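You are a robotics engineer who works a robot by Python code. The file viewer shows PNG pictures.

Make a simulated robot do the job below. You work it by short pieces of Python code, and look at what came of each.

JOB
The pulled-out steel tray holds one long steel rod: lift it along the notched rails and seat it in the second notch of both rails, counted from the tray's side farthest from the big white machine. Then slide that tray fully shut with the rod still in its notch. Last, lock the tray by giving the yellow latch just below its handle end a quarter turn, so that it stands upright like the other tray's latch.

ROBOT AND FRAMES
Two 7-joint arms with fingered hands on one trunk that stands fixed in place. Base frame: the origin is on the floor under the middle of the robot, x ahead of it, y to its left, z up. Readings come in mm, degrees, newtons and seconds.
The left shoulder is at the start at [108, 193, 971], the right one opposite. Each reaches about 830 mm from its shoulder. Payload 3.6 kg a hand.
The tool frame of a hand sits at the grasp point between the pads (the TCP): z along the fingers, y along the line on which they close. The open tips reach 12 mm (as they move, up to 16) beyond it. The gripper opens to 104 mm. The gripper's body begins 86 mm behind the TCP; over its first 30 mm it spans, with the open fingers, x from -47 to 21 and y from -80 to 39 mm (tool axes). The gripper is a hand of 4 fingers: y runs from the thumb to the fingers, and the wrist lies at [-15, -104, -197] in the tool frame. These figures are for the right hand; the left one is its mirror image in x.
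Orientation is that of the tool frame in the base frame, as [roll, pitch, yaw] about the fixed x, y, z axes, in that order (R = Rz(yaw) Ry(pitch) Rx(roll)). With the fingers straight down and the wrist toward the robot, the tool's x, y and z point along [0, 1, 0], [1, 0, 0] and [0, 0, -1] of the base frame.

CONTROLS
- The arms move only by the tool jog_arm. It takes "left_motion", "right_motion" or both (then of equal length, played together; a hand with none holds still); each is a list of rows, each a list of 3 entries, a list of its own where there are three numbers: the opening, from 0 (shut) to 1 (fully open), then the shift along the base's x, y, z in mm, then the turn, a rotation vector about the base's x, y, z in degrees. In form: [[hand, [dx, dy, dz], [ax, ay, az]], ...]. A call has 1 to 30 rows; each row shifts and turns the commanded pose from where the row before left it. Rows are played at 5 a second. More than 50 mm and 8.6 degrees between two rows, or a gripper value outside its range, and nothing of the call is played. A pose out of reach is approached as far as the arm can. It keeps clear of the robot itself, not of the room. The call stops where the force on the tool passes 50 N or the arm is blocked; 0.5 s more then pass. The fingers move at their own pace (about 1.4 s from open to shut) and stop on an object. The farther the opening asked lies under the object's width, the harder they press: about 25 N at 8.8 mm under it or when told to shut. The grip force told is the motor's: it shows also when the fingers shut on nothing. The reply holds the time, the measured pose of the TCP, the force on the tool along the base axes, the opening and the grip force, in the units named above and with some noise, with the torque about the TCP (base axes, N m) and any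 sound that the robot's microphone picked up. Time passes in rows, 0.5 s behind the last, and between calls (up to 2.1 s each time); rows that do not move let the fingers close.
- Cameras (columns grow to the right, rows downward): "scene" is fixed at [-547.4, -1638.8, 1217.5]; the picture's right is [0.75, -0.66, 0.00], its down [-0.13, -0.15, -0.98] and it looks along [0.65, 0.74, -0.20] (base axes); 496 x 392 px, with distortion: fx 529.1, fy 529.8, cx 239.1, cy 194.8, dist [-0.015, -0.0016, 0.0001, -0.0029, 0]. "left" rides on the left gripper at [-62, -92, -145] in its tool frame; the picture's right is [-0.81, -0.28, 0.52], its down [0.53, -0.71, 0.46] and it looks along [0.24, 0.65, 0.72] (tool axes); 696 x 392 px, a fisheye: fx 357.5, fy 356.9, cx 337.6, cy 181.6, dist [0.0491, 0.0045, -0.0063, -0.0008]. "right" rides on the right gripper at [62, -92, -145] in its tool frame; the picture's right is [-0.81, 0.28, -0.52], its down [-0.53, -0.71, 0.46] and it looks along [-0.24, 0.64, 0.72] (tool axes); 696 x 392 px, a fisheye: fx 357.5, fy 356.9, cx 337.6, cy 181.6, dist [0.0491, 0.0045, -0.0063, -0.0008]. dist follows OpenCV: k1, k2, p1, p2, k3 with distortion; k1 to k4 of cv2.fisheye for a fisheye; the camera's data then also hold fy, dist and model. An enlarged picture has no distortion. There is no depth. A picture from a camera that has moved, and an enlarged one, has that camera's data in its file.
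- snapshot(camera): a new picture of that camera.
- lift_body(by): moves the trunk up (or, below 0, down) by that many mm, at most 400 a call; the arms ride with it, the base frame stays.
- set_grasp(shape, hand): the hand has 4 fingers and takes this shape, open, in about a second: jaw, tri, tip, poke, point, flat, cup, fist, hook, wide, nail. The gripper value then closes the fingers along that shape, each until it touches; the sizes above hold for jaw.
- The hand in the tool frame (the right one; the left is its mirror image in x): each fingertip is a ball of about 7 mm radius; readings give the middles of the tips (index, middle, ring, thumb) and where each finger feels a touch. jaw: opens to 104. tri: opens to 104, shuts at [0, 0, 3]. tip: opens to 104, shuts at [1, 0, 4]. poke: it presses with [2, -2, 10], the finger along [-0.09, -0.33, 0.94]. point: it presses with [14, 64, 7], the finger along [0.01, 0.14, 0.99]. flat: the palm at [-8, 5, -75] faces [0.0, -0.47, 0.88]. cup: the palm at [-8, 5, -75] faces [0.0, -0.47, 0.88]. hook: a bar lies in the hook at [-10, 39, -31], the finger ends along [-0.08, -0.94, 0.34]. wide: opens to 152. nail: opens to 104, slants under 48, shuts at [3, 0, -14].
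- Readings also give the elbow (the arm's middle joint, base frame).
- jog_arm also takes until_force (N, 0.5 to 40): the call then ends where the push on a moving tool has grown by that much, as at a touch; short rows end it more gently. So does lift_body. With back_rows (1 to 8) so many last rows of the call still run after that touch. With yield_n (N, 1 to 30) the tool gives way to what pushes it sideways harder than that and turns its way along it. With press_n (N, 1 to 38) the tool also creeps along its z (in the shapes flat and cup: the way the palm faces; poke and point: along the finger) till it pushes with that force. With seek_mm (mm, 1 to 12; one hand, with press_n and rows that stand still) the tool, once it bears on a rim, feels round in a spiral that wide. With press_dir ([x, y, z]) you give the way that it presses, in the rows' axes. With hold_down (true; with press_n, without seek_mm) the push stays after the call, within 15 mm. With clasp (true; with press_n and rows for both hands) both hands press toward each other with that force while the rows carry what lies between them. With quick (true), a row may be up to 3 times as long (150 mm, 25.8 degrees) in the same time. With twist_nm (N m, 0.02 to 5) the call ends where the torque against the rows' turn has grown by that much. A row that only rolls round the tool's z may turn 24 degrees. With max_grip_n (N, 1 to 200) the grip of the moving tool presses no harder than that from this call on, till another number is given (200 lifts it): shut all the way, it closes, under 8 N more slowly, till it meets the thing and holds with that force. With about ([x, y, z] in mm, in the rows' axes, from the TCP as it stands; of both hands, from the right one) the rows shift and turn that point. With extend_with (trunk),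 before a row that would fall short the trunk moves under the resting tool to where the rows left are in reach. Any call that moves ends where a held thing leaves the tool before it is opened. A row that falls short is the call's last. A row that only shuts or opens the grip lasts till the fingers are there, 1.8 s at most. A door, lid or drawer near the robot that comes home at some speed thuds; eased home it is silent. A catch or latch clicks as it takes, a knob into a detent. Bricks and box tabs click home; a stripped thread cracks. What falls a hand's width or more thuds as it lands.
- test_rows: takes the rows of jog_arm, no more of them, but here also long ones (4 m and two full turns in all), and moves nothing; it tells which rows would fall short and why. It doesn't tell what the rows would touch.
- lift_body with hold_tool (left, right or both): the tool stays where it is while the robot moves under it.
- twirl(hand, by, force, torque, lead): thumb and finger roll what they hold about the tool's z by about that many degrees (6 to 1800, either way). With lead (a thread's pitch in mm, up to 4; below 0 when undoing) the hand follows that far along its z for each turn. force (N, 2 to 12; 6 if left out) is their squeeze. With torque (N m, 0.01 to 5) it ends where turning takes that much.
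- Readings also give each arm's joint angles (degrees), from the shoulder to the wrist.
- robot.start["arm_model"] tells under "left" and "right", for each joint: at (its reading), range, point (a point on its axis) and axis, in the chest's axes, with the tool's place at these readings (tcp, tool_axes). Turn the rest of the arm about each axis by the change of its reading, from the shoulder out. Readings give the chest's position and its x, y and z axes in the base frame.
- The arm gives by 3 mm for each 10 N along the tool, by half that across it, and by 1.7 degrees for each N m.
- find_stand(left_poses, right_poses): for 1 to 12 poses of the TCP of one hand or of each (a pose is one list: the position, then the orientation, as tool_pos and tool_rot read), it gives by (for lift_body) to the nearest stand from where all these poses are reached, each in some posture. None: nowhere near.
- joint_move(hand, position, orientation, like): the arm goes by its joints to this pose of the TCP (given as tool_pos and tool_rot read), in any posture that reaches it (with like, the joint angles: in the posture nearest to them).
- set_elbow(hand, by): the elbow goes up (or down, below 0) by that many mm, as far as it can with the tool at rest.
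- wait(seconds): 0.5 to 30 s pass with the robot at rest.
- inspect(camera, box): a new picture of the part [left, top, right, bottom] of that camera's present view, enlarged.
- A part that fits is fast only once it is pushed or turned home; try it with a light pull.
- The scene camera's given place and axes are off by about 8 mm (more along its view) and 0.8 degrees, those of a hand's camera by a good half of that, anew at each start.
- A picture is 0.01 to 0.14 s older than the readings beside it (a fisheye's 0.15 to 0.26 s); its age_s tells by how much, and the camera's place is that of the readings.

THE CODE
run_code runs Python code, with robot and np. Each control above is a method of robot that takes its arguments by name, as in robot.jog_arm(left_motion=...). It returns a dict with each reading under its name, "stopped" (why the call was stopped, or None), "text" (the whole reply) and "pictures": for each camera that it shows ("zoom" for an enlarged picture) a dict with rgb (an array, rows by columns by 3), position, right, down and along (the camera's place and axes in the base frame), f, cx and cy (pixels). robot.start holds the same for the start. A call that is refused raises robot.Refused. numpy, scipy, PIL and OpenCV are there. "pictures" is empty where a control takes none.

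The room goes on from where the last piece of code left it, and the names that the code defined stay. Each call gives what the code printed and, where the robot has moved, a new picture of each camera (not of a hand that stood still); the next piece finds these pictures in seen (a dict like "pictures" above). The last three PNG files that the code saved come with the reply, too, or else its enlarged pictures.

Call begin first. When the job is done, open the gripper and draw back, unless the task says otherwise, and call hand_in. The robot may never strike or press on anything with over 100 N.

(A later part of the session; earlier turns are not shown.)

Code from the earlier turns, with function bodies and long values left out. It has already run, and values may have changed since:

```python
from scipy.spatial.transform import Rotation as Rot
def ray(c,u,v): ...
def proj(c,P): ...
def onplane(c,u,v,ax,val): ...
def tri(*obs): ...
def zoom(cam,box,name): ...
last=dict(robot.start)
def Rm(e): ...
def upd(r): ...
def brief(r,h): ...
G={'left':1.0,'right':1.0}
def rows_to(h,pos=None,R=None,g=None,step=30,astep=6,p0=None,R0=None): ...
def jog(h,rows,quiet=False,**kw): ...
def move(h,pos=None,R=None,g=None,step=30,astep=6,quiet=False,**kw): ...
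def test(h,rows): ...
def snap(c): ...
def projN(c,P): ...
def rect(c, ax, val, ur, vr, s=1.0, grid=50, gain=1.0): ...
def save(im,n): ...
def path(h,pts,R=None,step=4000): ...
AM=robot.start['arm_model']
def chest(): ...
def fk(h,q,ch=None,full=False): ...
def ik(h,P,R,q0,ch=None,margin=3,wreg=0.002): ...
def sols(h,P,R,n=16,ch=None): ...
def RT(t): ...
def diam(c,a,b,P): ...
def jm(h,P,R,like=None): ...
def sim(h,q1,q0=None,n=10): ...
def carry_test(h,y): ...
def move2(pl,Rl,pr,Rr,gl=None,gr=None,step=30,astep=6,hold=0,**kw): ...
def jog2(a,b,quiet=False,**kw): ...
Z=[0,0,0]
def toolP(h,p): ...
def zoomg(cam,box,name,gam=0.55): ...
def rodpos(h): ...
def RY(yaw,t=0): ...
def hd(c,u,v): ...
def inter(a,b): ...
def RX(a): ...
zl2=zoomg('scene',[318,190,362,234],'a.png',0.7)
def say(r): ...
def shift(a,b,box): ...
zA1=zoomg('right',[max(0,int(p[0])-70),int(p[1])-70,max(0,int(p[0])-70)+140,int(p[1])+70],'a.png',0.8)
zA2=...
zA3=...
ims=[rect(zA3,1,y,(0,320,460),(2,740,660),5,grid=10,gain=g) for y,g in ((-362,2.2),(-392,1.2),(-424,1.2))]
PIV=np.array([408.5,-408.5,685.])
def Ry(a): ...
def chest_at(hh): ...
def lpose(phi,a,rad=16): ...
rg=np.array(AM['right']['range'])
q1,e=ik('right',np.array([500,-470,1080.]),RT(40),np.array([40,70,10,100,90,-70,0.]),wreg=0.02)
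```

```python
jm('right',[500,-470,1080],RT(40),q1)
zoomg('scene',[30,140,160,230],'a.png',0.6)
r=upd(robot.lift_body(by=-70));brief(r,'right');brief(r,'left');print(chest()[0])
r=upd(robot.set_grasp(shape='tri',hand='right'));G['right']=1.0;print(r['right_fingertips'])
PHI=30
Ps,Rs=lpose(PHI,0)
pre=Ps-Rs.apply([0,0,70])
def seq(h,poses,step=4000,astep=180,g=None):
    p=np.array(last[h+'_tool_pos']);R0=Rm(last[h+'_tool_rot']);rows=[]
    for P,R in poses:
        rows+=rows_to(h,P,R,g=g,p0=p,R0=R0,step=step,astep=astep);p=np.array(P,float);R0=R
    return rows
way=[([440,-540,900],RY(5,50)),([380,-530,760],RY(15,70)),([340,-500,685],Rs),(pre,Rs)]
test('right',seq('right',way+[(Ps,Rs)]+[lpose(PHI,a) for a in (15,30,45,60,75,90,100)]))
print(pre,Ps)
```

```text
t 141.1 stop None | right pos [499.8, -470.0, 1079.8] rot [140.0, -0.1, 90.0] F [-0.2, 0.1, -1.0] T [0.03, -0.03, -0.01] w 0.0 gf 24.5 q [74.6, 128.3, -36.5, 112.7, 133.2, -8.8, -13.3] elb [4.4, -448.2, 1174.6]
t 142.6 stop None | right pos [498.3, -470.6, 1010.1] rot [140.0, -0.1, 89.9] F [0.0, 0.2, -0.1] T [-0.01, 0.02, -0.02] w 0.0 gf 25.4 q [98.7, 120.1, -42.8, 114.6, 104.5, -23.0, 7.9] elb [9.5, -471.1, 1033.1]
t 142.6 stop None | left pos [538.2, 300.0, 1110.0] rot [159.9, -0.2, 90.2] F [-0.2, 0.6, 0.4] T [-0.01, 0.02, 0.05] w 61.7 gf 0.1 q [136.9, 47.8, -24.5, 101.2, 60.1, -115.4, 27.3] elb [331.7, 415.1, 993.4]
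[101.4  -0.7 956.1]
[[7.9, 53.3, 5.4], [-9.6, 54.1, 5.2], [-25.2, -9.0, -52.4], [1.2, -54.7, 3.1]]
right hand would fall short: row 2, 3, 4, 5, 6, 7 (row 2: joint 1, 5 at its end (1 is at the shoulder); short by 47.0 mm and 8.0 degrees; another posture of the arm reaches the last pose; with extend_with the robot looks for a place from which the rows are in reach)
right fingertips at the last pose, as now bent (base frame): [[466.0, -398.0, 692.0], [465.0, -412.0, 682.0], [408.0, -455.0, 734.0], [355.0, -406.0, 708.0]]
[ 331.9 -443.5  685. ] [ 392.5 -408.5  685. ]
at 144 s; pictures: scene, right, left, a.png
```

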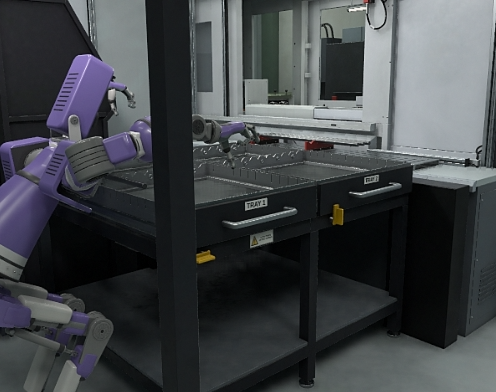

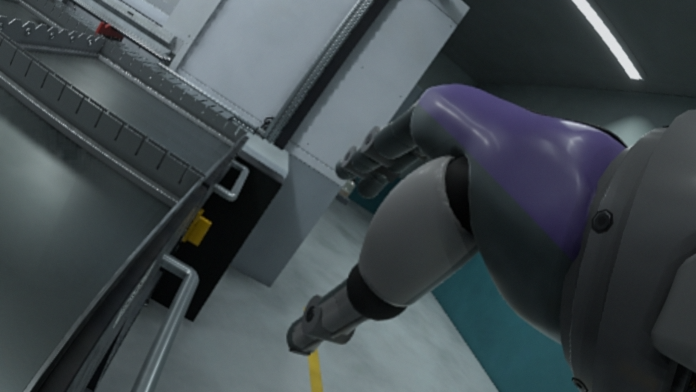

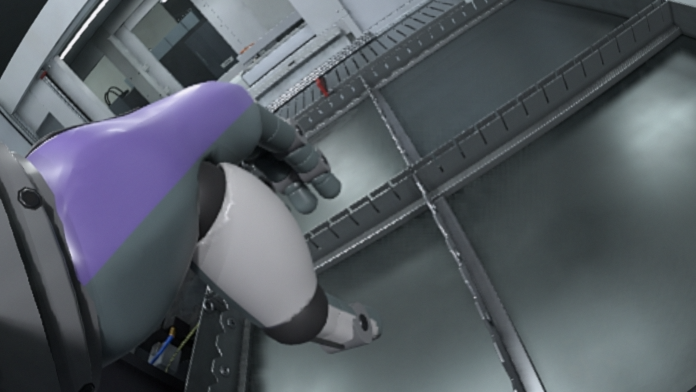

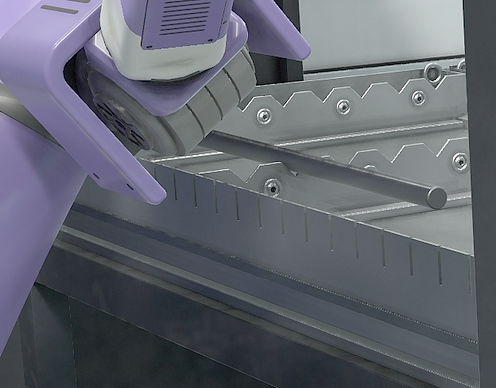

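```python
r=move('right',[600,-520,1010],RT(40),g=0.45,step=20)
for i in range(3):
    r=upd(robot.set_elbow(hand='right',by=-50));brief(r,'right')
    if last['right_elbow'][2]<880:break
```

```text
t 147.2 stop None | right pos [601.8, -520.1, 1007.8] rot [139.9, 0.1, 90.0] F [-0.4, 0.1, -0.4] T [0.03, 0.0, 0.0] w 42.3 gf 0.1 q [85.3, 90.9, -17.0, 90.3, 90.8, -40.3, 0.0] elb [137.9, -505.5, 962.0]
   > right joints allow a turn about the tool's z of: [170.0, -80.0]
t 149.3 stop None | right pos [601.6, -519.8, 1007.9] rot [139.9, 0.1, 89.9] F [0.9, -1.2, 0.2] T [-0.03, 0.02, -0.02] w 45.0 gf 0.1 q [85.6, 90.8, -16.8, 90.4, 90.5, -40.6, 0.2] elb [137.7, -505.2, 958.7]
   > right hand out of reach, approached as far as the arm can: row 1
t 149.8 stop None | right pos [601.6, -519.8, 1007.9] rot [139.9, 0.1, 89.9] F [-0.4, -0.5, 0.1] T [0.0, 0.0, 0.01] w 45.0 gf 0.0 q [85.6, 90.8, -16.8, 90.4, 90.5, -40.6, 0.2] elb [137.7, -505.2, 958.7]
   > right hand out of reach, approached as far as the arm can: row 1
t 150.3 stop None | right pos [601.6, -519.8, 1007.9] rot [139.9, 0.1, 89.9] F [0.4, -1.2, -0.1] T [0.02, -0.01, -0.01] w 45.0 gf 0.0 q [85.6, 90.8, -16.8, 90.4, 90.5, -40.6, 0.2] elb [137.7, -505.2, 958.7]
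   > right hand out of reach, approached as far as the arm can: row 1
at 150 s; pictures: scene, right
```

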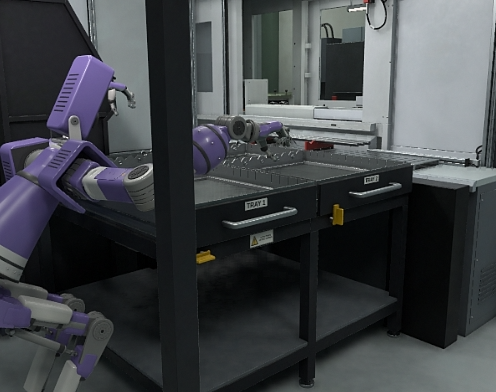

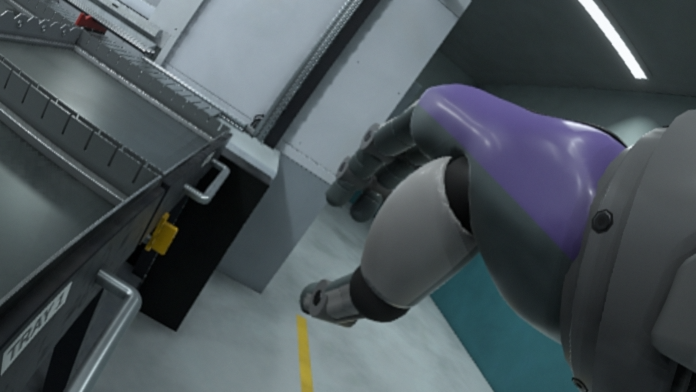

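```python
r=move('right',[680,-520,1020],RT(45),g=0.45,step=20)
for i in range(3):
    r=upd(robot.set_elbow(hand='right',by=-50));brief(r,'right')
    if last['right_elbow'][2]<900:break
```

```text
t 151.6 stop None | right pos [678.2, -518.0, 1022.2] rot [135.0, -0.2, 90.5] F [-0.2, 0.2, 0.5] T [-0.01, -0.01, 0.0] w 45.0 gf 0.1 q [104.7, 67.0, -18.1, 75.6, 74.0, -49.9, -8.6] elb [247.9, -474.2, 908.4]
   > right joints allow a turn about the tool's z of: [140.0, -50.0]
t 152.8 stop None | right pos [678.1, -518.0, 1021.8] rot [134.9, -0.2, 90.3] F [0.3, -0.8, 1.0] T [0.01, 0.01, 0.02] w 45.0 gf 0.1 q [101.0, 52.7, 5.0, 75.8, 59.0, -64.0, -15.9] elb [294.1, -442.2, 876.0]
at 153 s; pictures: scene, right
```

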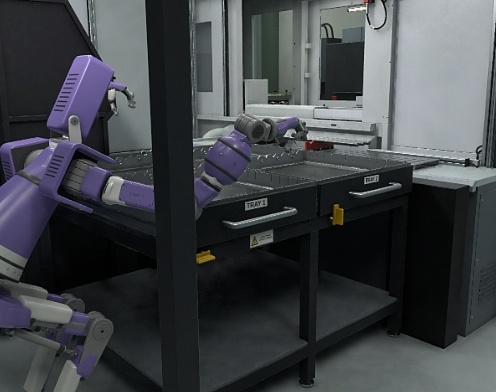

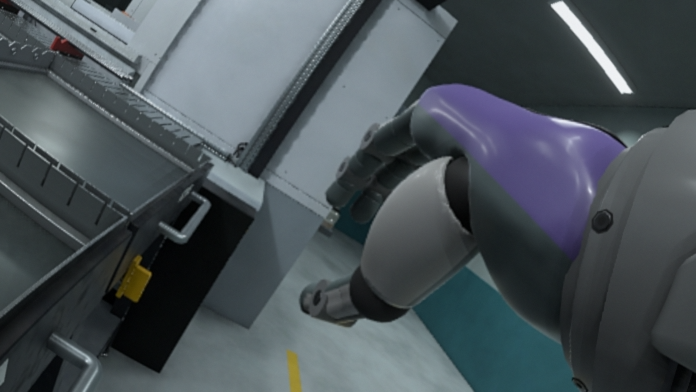

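```python
way=[([600,-560,990],RY(0,50)),([480,-560,900],RY(5,60)),([380,-530,760],RY(15,75)),([340,-500,685],Rs),(pre,Rs)]
test('right',seq('right',way+[(Ps,Rs)]+[lpose(PHI,a) for a in (15,30,45,60,75,90,100)]))
r=move('right',[650,-540,1012],RT(47),step=12,until_force=8)
```

```text
every row is in reach
right fingertips at the last pose, as now bent (base frame): [[442.0, -401.0, 696.0], [440.0, -415.0, 688.0], [411.0, -459.0, 737.0], [381.0, -408.0, 704.0]]
t 154.8 stop None | right pos [650.4, -540.5, 1013.5] rot [132.9, 0.1, 89.7] F [0.5, 0.4, -0.7] T [0.01, 0.01, 0.0] w 45.0 gf 0.1 q [92.5, 55.6, 12.7, 79.4, 63.1, -62.8, -17.8] elb [270.2, -454.3, 855.1]
   > right joints allow a turn about the tool's z of: [150.0, -60.0]
at 155 s; pictures: scene, right
```

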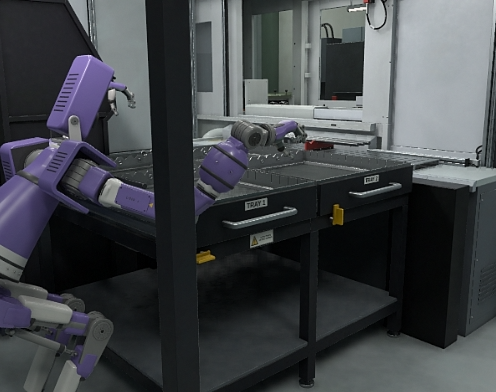

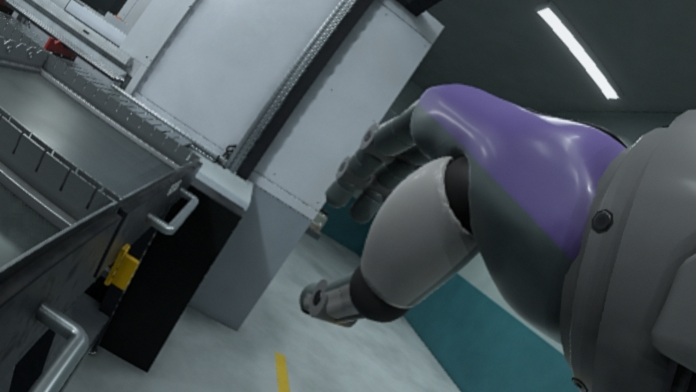

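```python
def show(h):
    P,R,pts=fk(h,last[h+'_joint angles'],full=True);print('  elbow',pts[3],'wrist',pts[5],'cam',toolP(h,[62,-92,-145]))
for P,R in way[:2]:
    r=move('right',P,R,step=15,astep=3);show('right')
    if r['stopped']:break
```

```text
t 156.0 stop None | right pos [598.0, -562.0, 989.1] rot [129.9, 0.2, 90.0] F [0.1, -0.6, 0.6] T [0.0, 0.02, 0.01] w 45.0 gf 0.0 q [75.3, 55.2, 30.7, 87.0, 68.9, -63.3, -22.1] elb [230.0, -458.2, 815.3]
   > right joints allow a turn about the tool's z of: [190.0, -70.0]
  elbow [ 229.8 -457.4  818. ] wrist [ 379.7 -577.  1034.8] cam [ 427.7 -499.9 1011.3]
t 158.4 stop None | right pos [480.8, -559.8, 899.2] rot [119.9, -0.1, 95.1] F [0.5, -0.2, -0.3] T [0.02, 0.0, -0.02] w 45.0 gf 0.2 q [53.4, 35.7, 65.3, 101.0, 85.2, -73.0, -41.4] elb [177.7, -396.2, 713.1]
   > right joints allow a turn about the tool's z of: [110.0, -150.0]
  elbow [ 178.5 -396.3  711.1] wrist [ 258.8 -593.6  907.1] cam [ 304.4 -513.3  891.8]
at 158 s; pictures: scene, right
```

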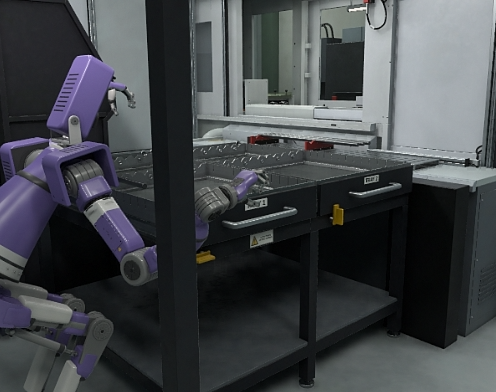

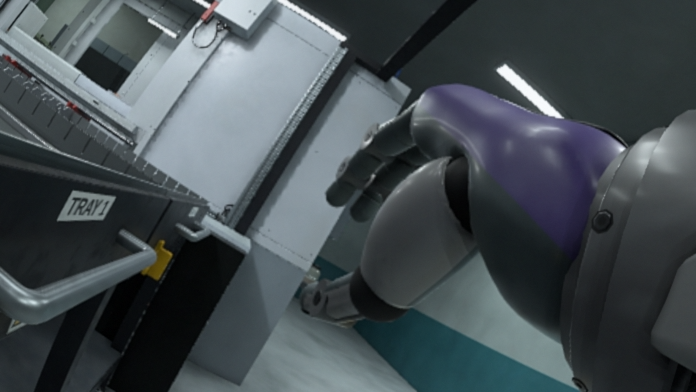

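```python
for P,R in [([395,-510,770],RY(17,77)),([345,-475,695],Rs),(pre,Rs)]:
    r=move('right',P,R,step=12,astep=3,until_force=8);show('right')
    if r['stopped']:break
A4=snap('right')
zA4=zoomg('right',[180,60,440,320],'a.png',0.7)
print(last['right_fingertips'])
```

```text
t 165.3 stop None | right pos [396.8, -508.0, 770.1] rot [103.0, 0.4, 107.1] F [0.4, 0.0, 0.2] T [-0.01, -0.02, -0.01] w 45.0 gf 0.1 q [47.2, 16.1, 80.4, 91.4, 112.0, -90.5, -70.1] elb [151.6, -307.2, 650.2]
   > right joints allow a turn about the tool's z of: [210.0, -120.0]
  elbow [ 151.7 -306.9  651.3] wrist [ 193.3 -586.5  713.9] cam [ 223.9 -496.8  712.6]
t 169.7 stop None | right pos [343.8, -473.7, 698.0] rot [90.3, 0.0, 119.9] F [0.1, 0.1, 0.0] T [0.04, 0.0, -0.01] w 45.0 gf 0.0 q [40.5, 16.5, 76.6, 68.5, 131.1, -107.2, -83.9] elb [119.5, -307.9, 650.4]
   > right joints allow a turn about the tool's z of: [280.0, -70.0]
  elbow [ 119.6 -308.6  649.6] wrist [ 178.6 -586.3  593. ] cam [ 186.8 -492.5  606.8]
t 171.7 stop None | right pos [331.3, -442.5, 682.7] rot [89.9, -0.1, 119.8] F [-0.8, -0.9, 0.7] T [0.02, -0.02, 0.02] w 45.0 gf 0.0 q [36.7, 10.9, 74.7, 73.9, 133.9, -106.3, -85.8] elb [100.0, -278.4, 640.2]
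   > right joints allow a turn about the tool's z of: [280.0, -70.0]
  elbow [ 100.5 -279.4  640.1] wrist [ 166.8 -554.3  578.1] cam [ 174.7 -460.5  590.6]
[[6.8, 31.3, 4.5], [-9.5, 30.1, 3.4], [-25.4, -7.1, -55.3], [-0.2, -31.1, 2.4]]
at 172 s; pictures: scene, right, a.png
```

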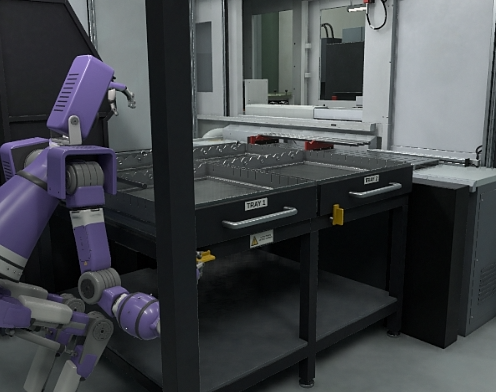

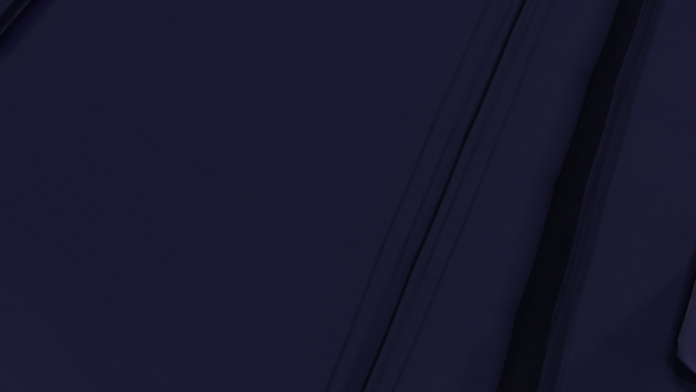

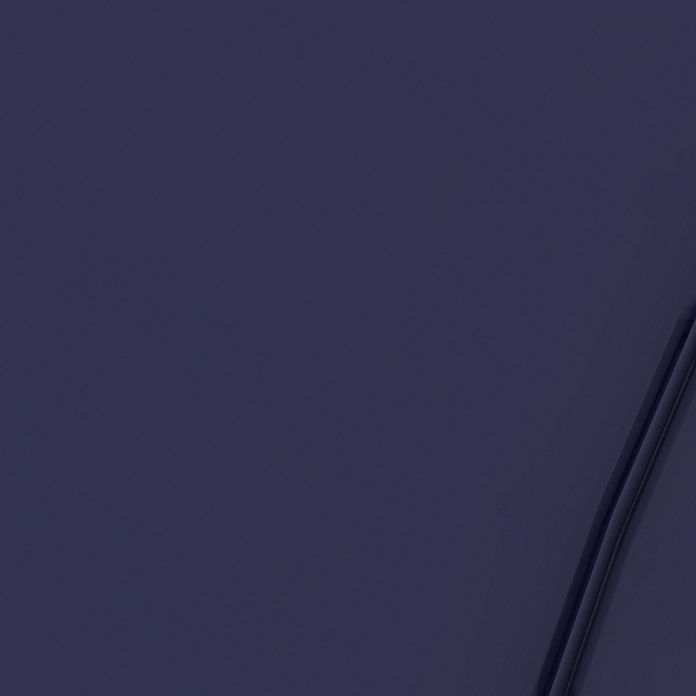

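```python
r=move('right',Ps-Rs.apply([0,0,32]),Rs,g=0.35,step=6,until_force=4);show('right');print(r['right_fingertips'],r.get('right_touch'))
zoomg('scene',[180,230,230,285],'a.png',0.7)
```

```text
t 173.6 stop None | right pos [366.6, -425.4, 685.6] rot [89.9, -0.1, 120.3] F [0.3, -0.1, 0.4] T [-0.03, -0.02, 0.01] w 37.5 gf 0.1 q [37.8, 9.4, 69.1, 76.7, 133.2, -101.5, -88.2] elb [109.4, -273.7, 640.6]
   > right joints allow a turn about the tool's z of: [280.0, -80.0]
  elbow [ 108.9 -270.5  637.2] wrist [ 203.4 -538.2  580.2] cam [ 210.2 -444.8  593.5]
[[8.3, 25.8, 4.1], [-9.5, 24.6, 4.2], [-25.4, -7.1, -55.3], [0.8, -26.9, 3.4]] None
at 174 s; pictures: scene, right, a.png
```

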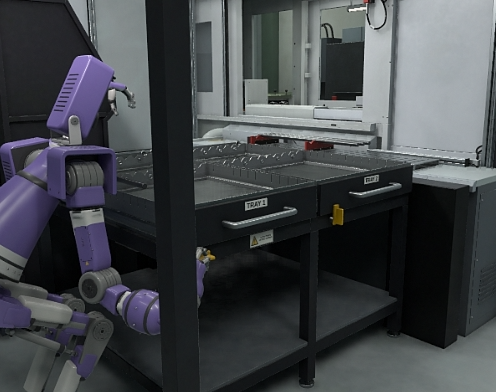

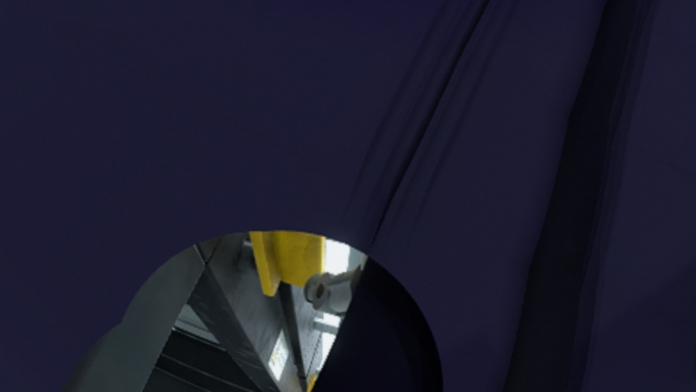

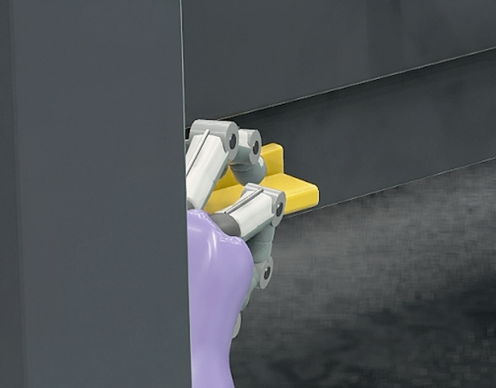

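```python
r=move('right',Ps,Rs,g=0.35,step=4,until_force=3);show('right');print(r.get('right_touch'))
zoomg('scene',[180,230,230,285],'a.png',0.7)
if not r['stopped']:
    r=jog('right',[[0.0,Z,Z]]*6,max_grip_n=12)
    print(r['right_fingertips'],r.get('right_touch'),r.get('right_mean force'))
    print([toolP('right',t) for t in r.get('right_touch') or [] if t is not None])
    zoomg('scene',[180,230,230,285],'b.png',0.7)
```

```text
t 175.7 stop None | right pos [392.2, -408.9, 684.9] rot [90.2, 0.0, 119.8] F [-0.3, -0.4, -0.1] T [0.0, -0.04, 0.01] w 37.5 gf 0.1 q [39.7, 6.9, 67.0, 79.3, 130.4, -98.7, -89.6] elb [120.6, -257.7, 632.5]
   > right joints allow a turn about the tool's z of: [280.0, -90.0]
  elbow [ 119.9 -256.9  633.9] wrist [ 227.1 -520.5  580.7] cam [ 235.3 -427.3  593.4]
None
t 178.7 stop None | right pos [392.3, -408.7, 684.7] rot [90.2, 0.0, 119.9] F [-0.5, 0.3, 1.9] T [-0.02, -0.02, -0.03] w 6.9 gf 12.2 q [39.7, 6.9, 67.0, 79.4, 130.5, -98.7, -89.5] elb [120.6, -257.7, 632.5]
   > right joints allow a turn about the tool's z of: [280.0, -90.0]
[[8.0, 9.8, 4.1], [-9.5, 9.9, 3.5], [-24.3, -5.9, -63.6], [-0.2, -10.3, 2.6]] [[8.1, 5.5, 3.7], [-9.2, 5.2, 3.9], None, [-0.2, -4.5, 2.0]] [-0.01, -0.12, 1.0]
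[array([ 391.5, -399.8,  690.2]), array([ 400.3, -414.7,  689.9]), array([ 394.1, -407.9,  680.2])]
at 179 s; pictures: scene, right, a.png, b.png
```

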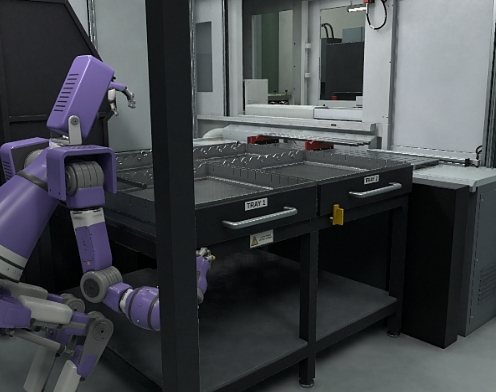

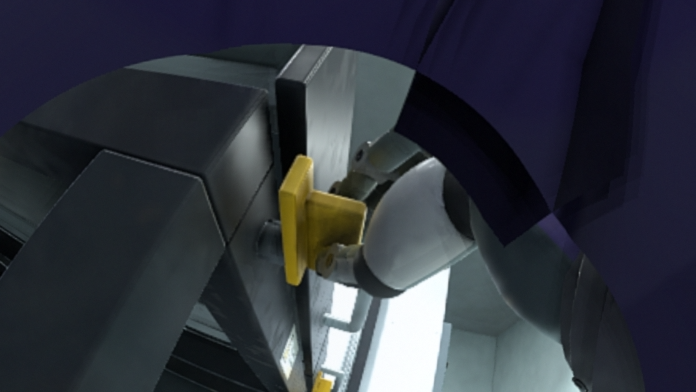

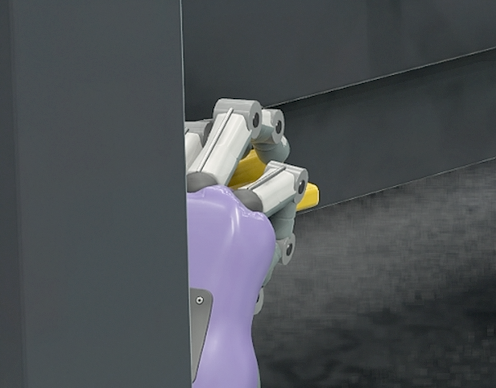

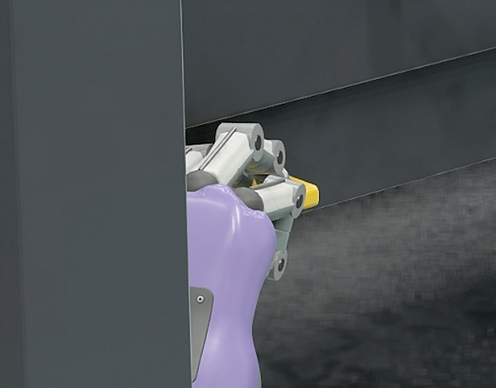

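```python
r=jog('right',[[0.25,Z,Z]]*3,quiet=True)
r=jog('right',[[0.25,[-4,0,0],Z]]*5,until_force=4,quiet=True)
r=jog('right',[[0.0,Z,Z]]*5,max_grip_n=18)
print([toolP('right',t) for t in r.get('right_touch') or [] if t is not None],r.get('right_mean force'))
ANG=0
def turn(d,n,**kw):
    global ANG
    ab=(np.array([PIV[0],last['right_tool_pos'][1],PIV[2]])-np.array(last['right_tool_pos']))
    r=jog('right',[[0.0,Z,[0,d/n,0]]]*n+[[0.0,Z,Z]]*3,about=ab.tolist(),quiet=True,**kw)
    ANG=(Rm(r['right_tool_rot'])*Rs.inv()).as_rotvec(degrees=True)[1]
    p=np.array(r['right_tool_pos']);F=np.array(r.get('right_mean force',r['right_ft_force']))
    T=np.array(r['right_wrist_torque'])+np.cross((p-PIV)/1000,F)
    print('ang',round(ANG,1),r['stopped'],p,'rad',round(np.hypot(p[0]-PIV[0],p[2]-PIV[2]),1),'F',F,'Ty',round(T[1],2),'w',r['right_grip_width'],r.get('right_touch'),'elb',r['right_elbow'],say(r))
    return r
r=turn(15,5,twist_nm=1.0)
zoomg('scene',[180,230,230,285],'b.png',0.7)
```

```text
t 184.0 stop None | right pos [371.4, -410.8, 686.3] rot [90.2, 0.0, 119.8] F [1.2, 0.8, 2.3] T [0.06, -0.01, 0.01] w 5.1 gf 13.6 q [37.6, 6.3, 68.6, 80.8, 132.1, -99.9, -88.4] elb [107.2, -252.9, 634.2]
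   > right joints allow a turn about the tool's z of: [280.0, -90.0]
[array([ 370. , -400.9,  690.4]), array([ 379.3, -414.7,  690.7]), array([ 372.8, -410.5,  680.6])] [0.23, -0.09, 0.97]
ang 14.9 None [ 374.  -409.6  695.4] rad 36.0 F [-0.6  0.5 -1.5] Ty -0.1 w 5.9 [[8.2, 2.7, 3.9], [-8.5, 3.4, 4.1], None, [0.4, -5.7, 2.1]] elb [77.7, -251.6, 636.4] []
at 186 s; pictures: scene, right, b.png
```

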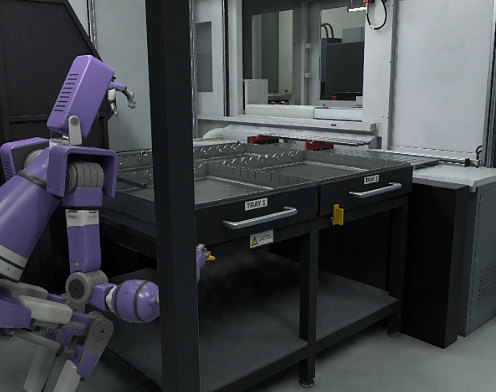

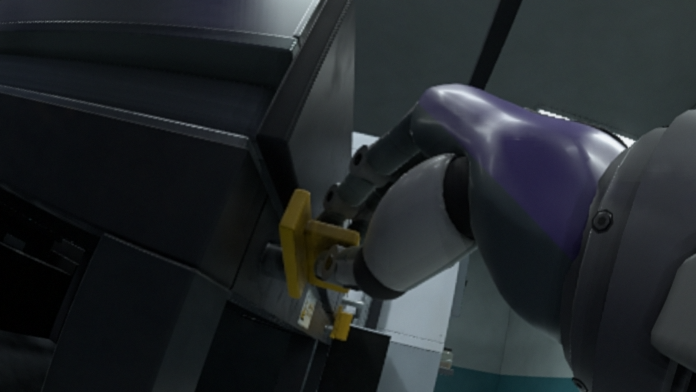

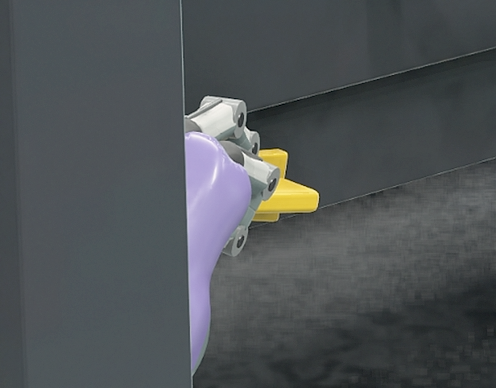

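```python
for i in range(4):
    r=turn(15,5,twist_nm=0.8);show('right')
    if r['stopped'] or np.linalg.norm(r['right_ft_force'])>15:break
zoomg('scene',[175,220,235,285],'b.png',0.7)
```

```text
ang 29.8 None [ 376.3 -410.5  703. ] rad 36.9 F [-1.8  0.1 -0.9] Ty -0.09 w 4.8 [[8.1, 3.2, 3.9], [-8.7, 3.6, 4.5], None, [0.5, -6.3, 2.3]] elb [44.1, -272.4, 645.3] []
  elbow [  42.7 -273.   646.5] wrist [ 182.7 -521.8  694.2] cam [ 194.7 -429.4  701.1]
ang 44.9 None [ 383.7 -409.2  711.3] rad 36.1 F [-1.2  1.  -0.5] Ty -0.08 w 6.3 [[8.9, 4.7, 3.5], [-8.5, 4.1, 3.6], None, [-0.1, -6.4, 1.6]] elb [22.0, -306.4, 666.0] []
  elbow [  19.5 -306.7  664.8] wrist [ 192.8 -521.4  752.5] cam [ 207.9 -427.8  756.8]
ang 59.9 None [ 389.  -409.9  716.2] rad 36.8 F [-1.8  2.6  1.6] Ty -0.1 w 4.8 [[9.5, 3.8, 3.4], [-10.0, 3.9, 3.8], None, [0.3, -5.7, 2.0]] elb [9.9, -353.9, 693.1] []
  elbow [   9.6 -352.6  692.8] wrist [ 216.8 -520.5  805.6] cam [ 230.8 -428.1  805.5]
ang 75.1 None [ 399.8 -409.4  720. ] rad 36.1 F [-0.9  0.9 -1.2] Ty -0.06 w 5.4 [[8.6, 4.2, 3.7], [-8.6, 4.2, 4.0], None, [-0.4, -5.6, 1.9]] elb [22.5, -403.0, 730.3] []
  elbow [  19.6 -404.5  730.2] wrist [ 255.6 -520.4  851.4] cam [ 270.6 -426.9  847.8]
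at 194 s; pictures: scene, right, b.png
```

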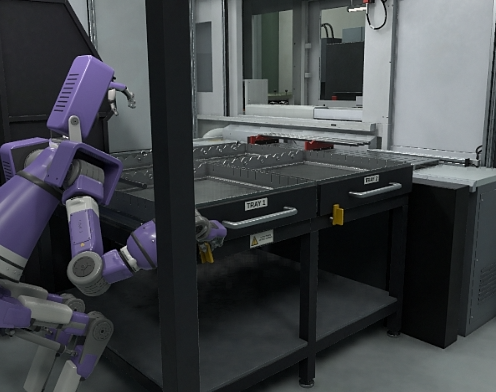

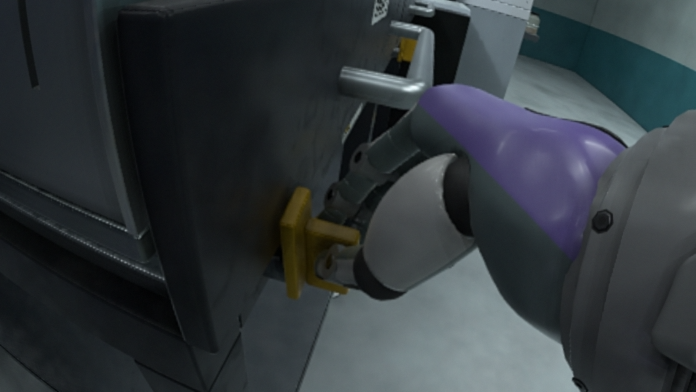

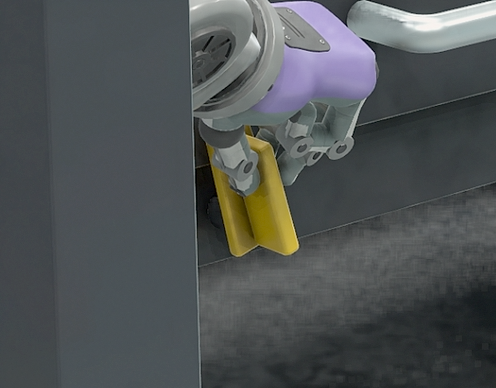

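```python
r=turn(9,5,twist_nm=0.5)
if not r['stopped']: r=turn(90-ANG,5,twist_nm=0.4)
zl=zoomg('scene',[175,220,235,285],'b.png',0.7)
```

```text
ang 84.3 None [ 405.7 -409.7  721.9] rad 37.0 F [-1.2  2.2 -0.1] Ty -0.1 w 5.5 [[8.3, 4.4, 4.4], [-9.8, 4.5, 4.5], None, [-0.4, -5.8, 2.0]] elb [35.5, -433.1, 756.3] []
ang 89.8 None [ 408.8 -409.8  721.6] rad 36.6 F [ 0.2  0.3 -0.1] Ty -0.04 w 5.4 [[9.3, 4.6, 4.2], [-10.8, 3.7, 4.0], None, [-0.9, -6.4, 2.2]] elb [43.6, -446.4, 773.6] []
at 197 s; pictures: scene, right, b.png
```

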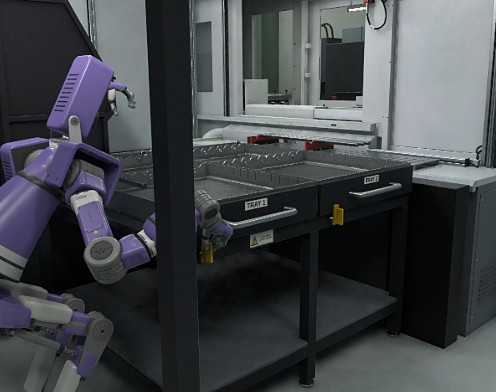

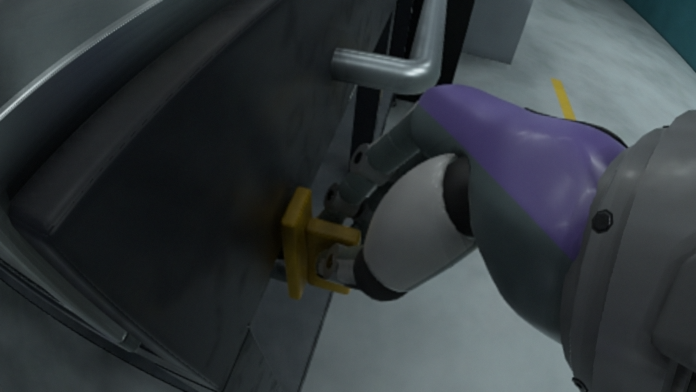

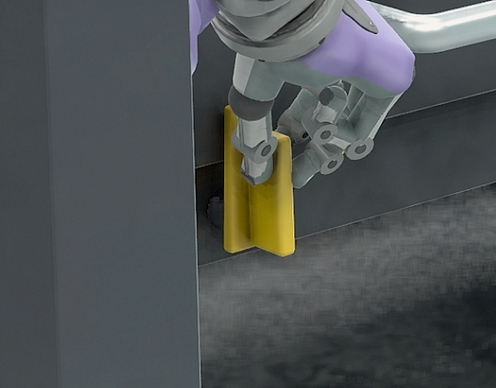

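```python
r=jog('right',[[0.12,Z,Z],[0.2,Z,Z],[0.3,Z,Z],[0.3,Z,Z]],quiet=True);print(r.get('right_touch'),r['right_grip_width'])
r=jog('right',[[0.3,[0,-5,1.5],Z]]*10,until_force=4)
if not r['stopped']: r=jog('right',[[0.3,[0,-6,6],Z]]*10,until_force=6)
A5=snap('right');p=proj(A5,[408,-400,705]);print(p)
x0=max(0,int(p[0])-80);y0=min(392-160,max(0,int(p[1])-80))
zA5=zoomg('right',[x0,y0,x0+160,y0+160],'a.png',0.7)
zl=zoomg('scene',[180,226,234,280],'b.png',0.7)
save(np.hstack([rect(zl,1,-420,(0,350,470),(2,790,660),4,grid=10,gain=1.6),rect(zA5,1,-420,(0,350,470),(2,790,660),4,grid=10,gain=1.6)]),'c.png')
```

```text
None 28.0
t 202.1 stop None | right pos [408.3, -460.7, 736.7] rot [179.8, -30.0, 90.1] F [-1.0, -0.5, -0.7] T [-0.01, -0.03, -0.01] w 28.0 gf 0.1 q [14.3, 54.8, 54.3, 101.6, 96.4, -84.0, -2.5] elb [56.8, -457.7, 789.5]
   > right joints allow a turn about the tool's z of: [210.0, -80.0]
t 206.0 stop None | right pos [408.3, -519.9, 797.4] rot [179.8, -30.0, 90.1] F [-0.4, 0.4, 0.4] T [0.0, 0.01, 0.0] w 28.0 gf 0.0 q [17.7, 65.1, 58.5, 86.5, 101.3, -91.6, -7.0] elb [88.2, -486.3, 835.5]
   > right joints allow a turn about the tool's z of: [110.0, -50.0]
[187.9 266.9]
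at 206 s; pictures: scene, right, a.png, b.png, c.png
```

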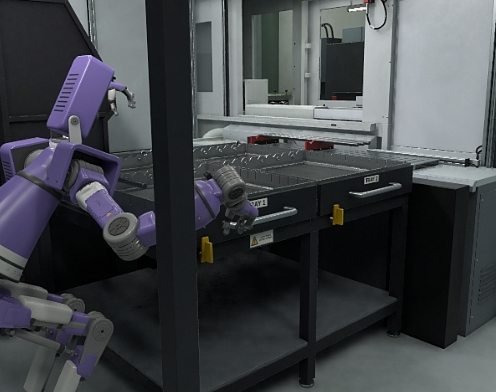

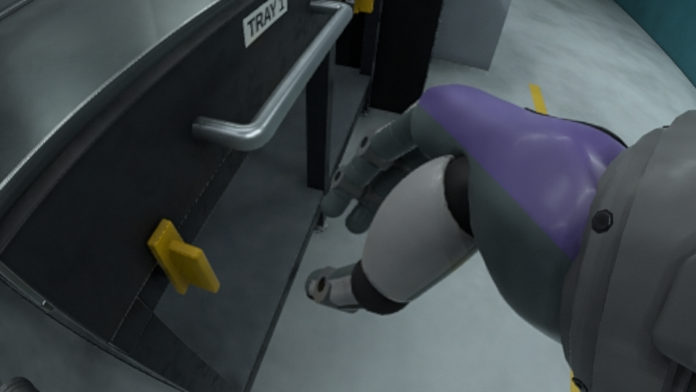

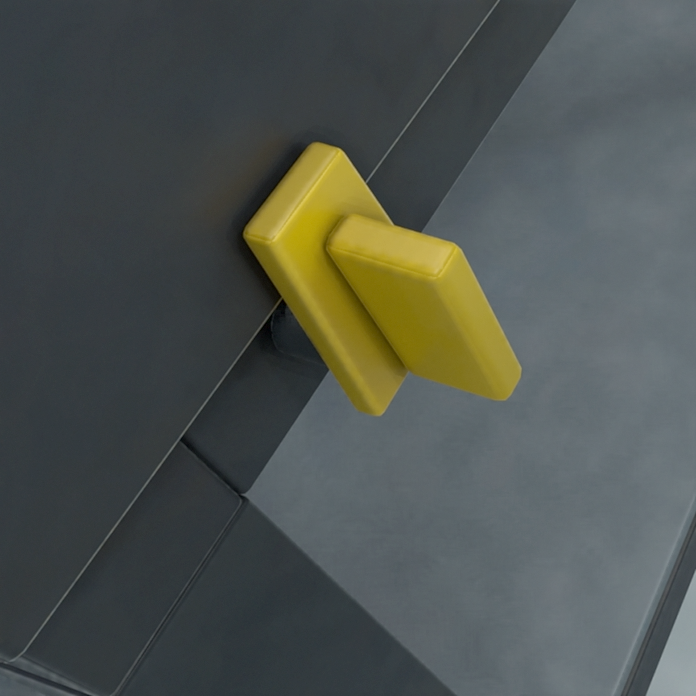

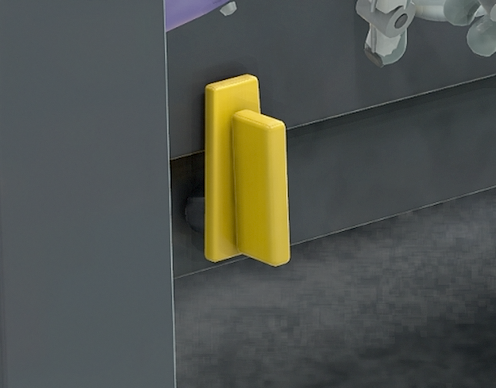

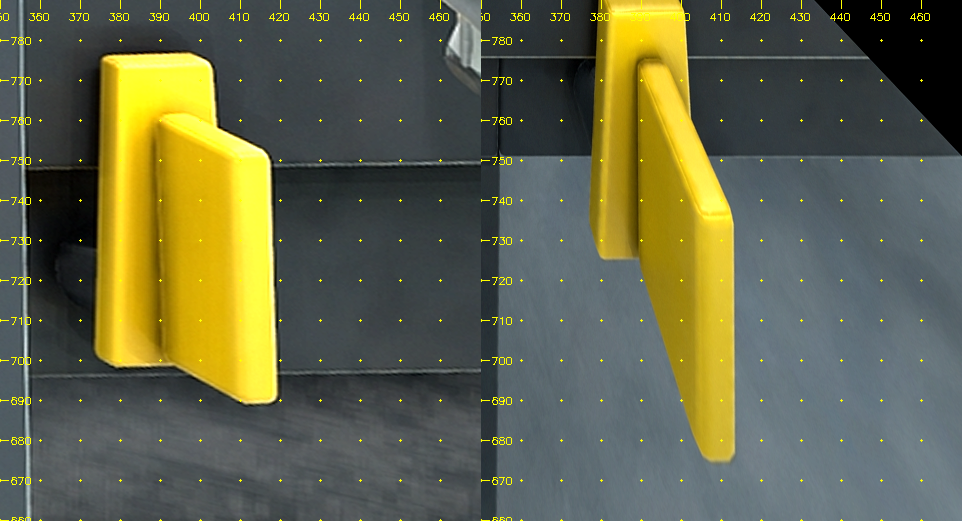

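```python
r=jog('right',[[0.3,[0,-3,12],Z]]*6,until_force=6,quiet=True)
r=upd(robot.lift_body(by=230));brief(r,'right');brief(r,'left')
r=upd(robot.set_grasp(shape='jaw',hand='right'));G['right']=1.0
r=jog('left',[[1.0,Z,Z]]*3,quiet=True)
zf=zoomg('scene',[20,140,160,220],'a.png',0.6)
zoomg('scene',[180,160,420,290],'b.png',0.7)
```

```text
t 213.1 stop None | right pos [408.4, -537.0, 1097.3] rot [179.7, -30.0, 90.2] F [-0.1, -0.8, -0.2] T [-0.01, -0.01, 0.0] w 28.1 gf 0.1 q [38.4, 75.9, 32.7, 71.5, 99.6, -97.3, -5.8] elb [104.8, -500.1, 1114.3]
t 213.1 stop None | left pos [538.8, 300.8, 1339.4] rot [160.0, 0.2, 90.2] F [-0.1, -0.2, -0.2] T [0.0, -0.01, -0.02] w 61.7 gf 0.0 q [122.5, 40.0, -21.3, 92.3, 49.6, -113.7, 19.6] elb [313.8, 385.0, 1214.8]
at 216 s; pictures: scene, right, left, a.png, b.png
```

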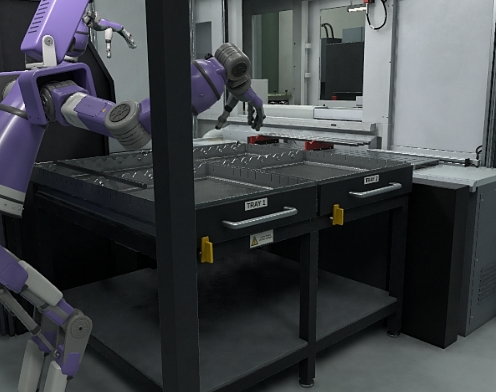

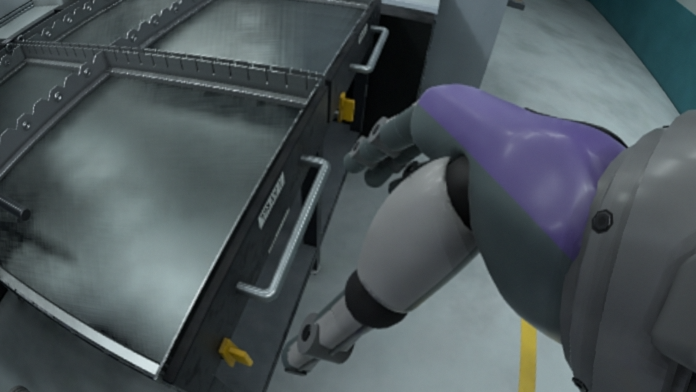

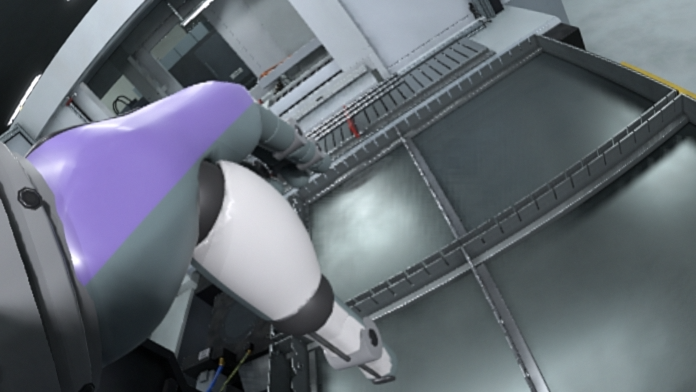

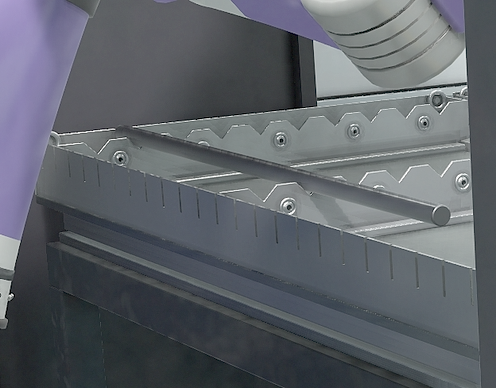

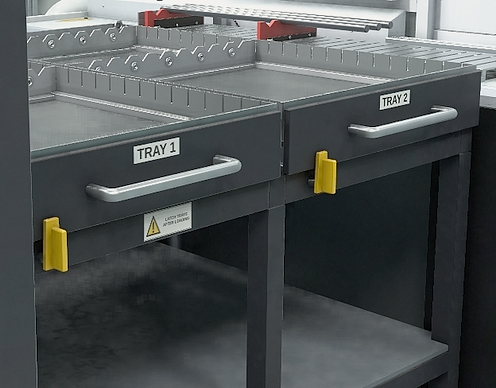

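Request:
hand_in()

```text
Handed in.
```

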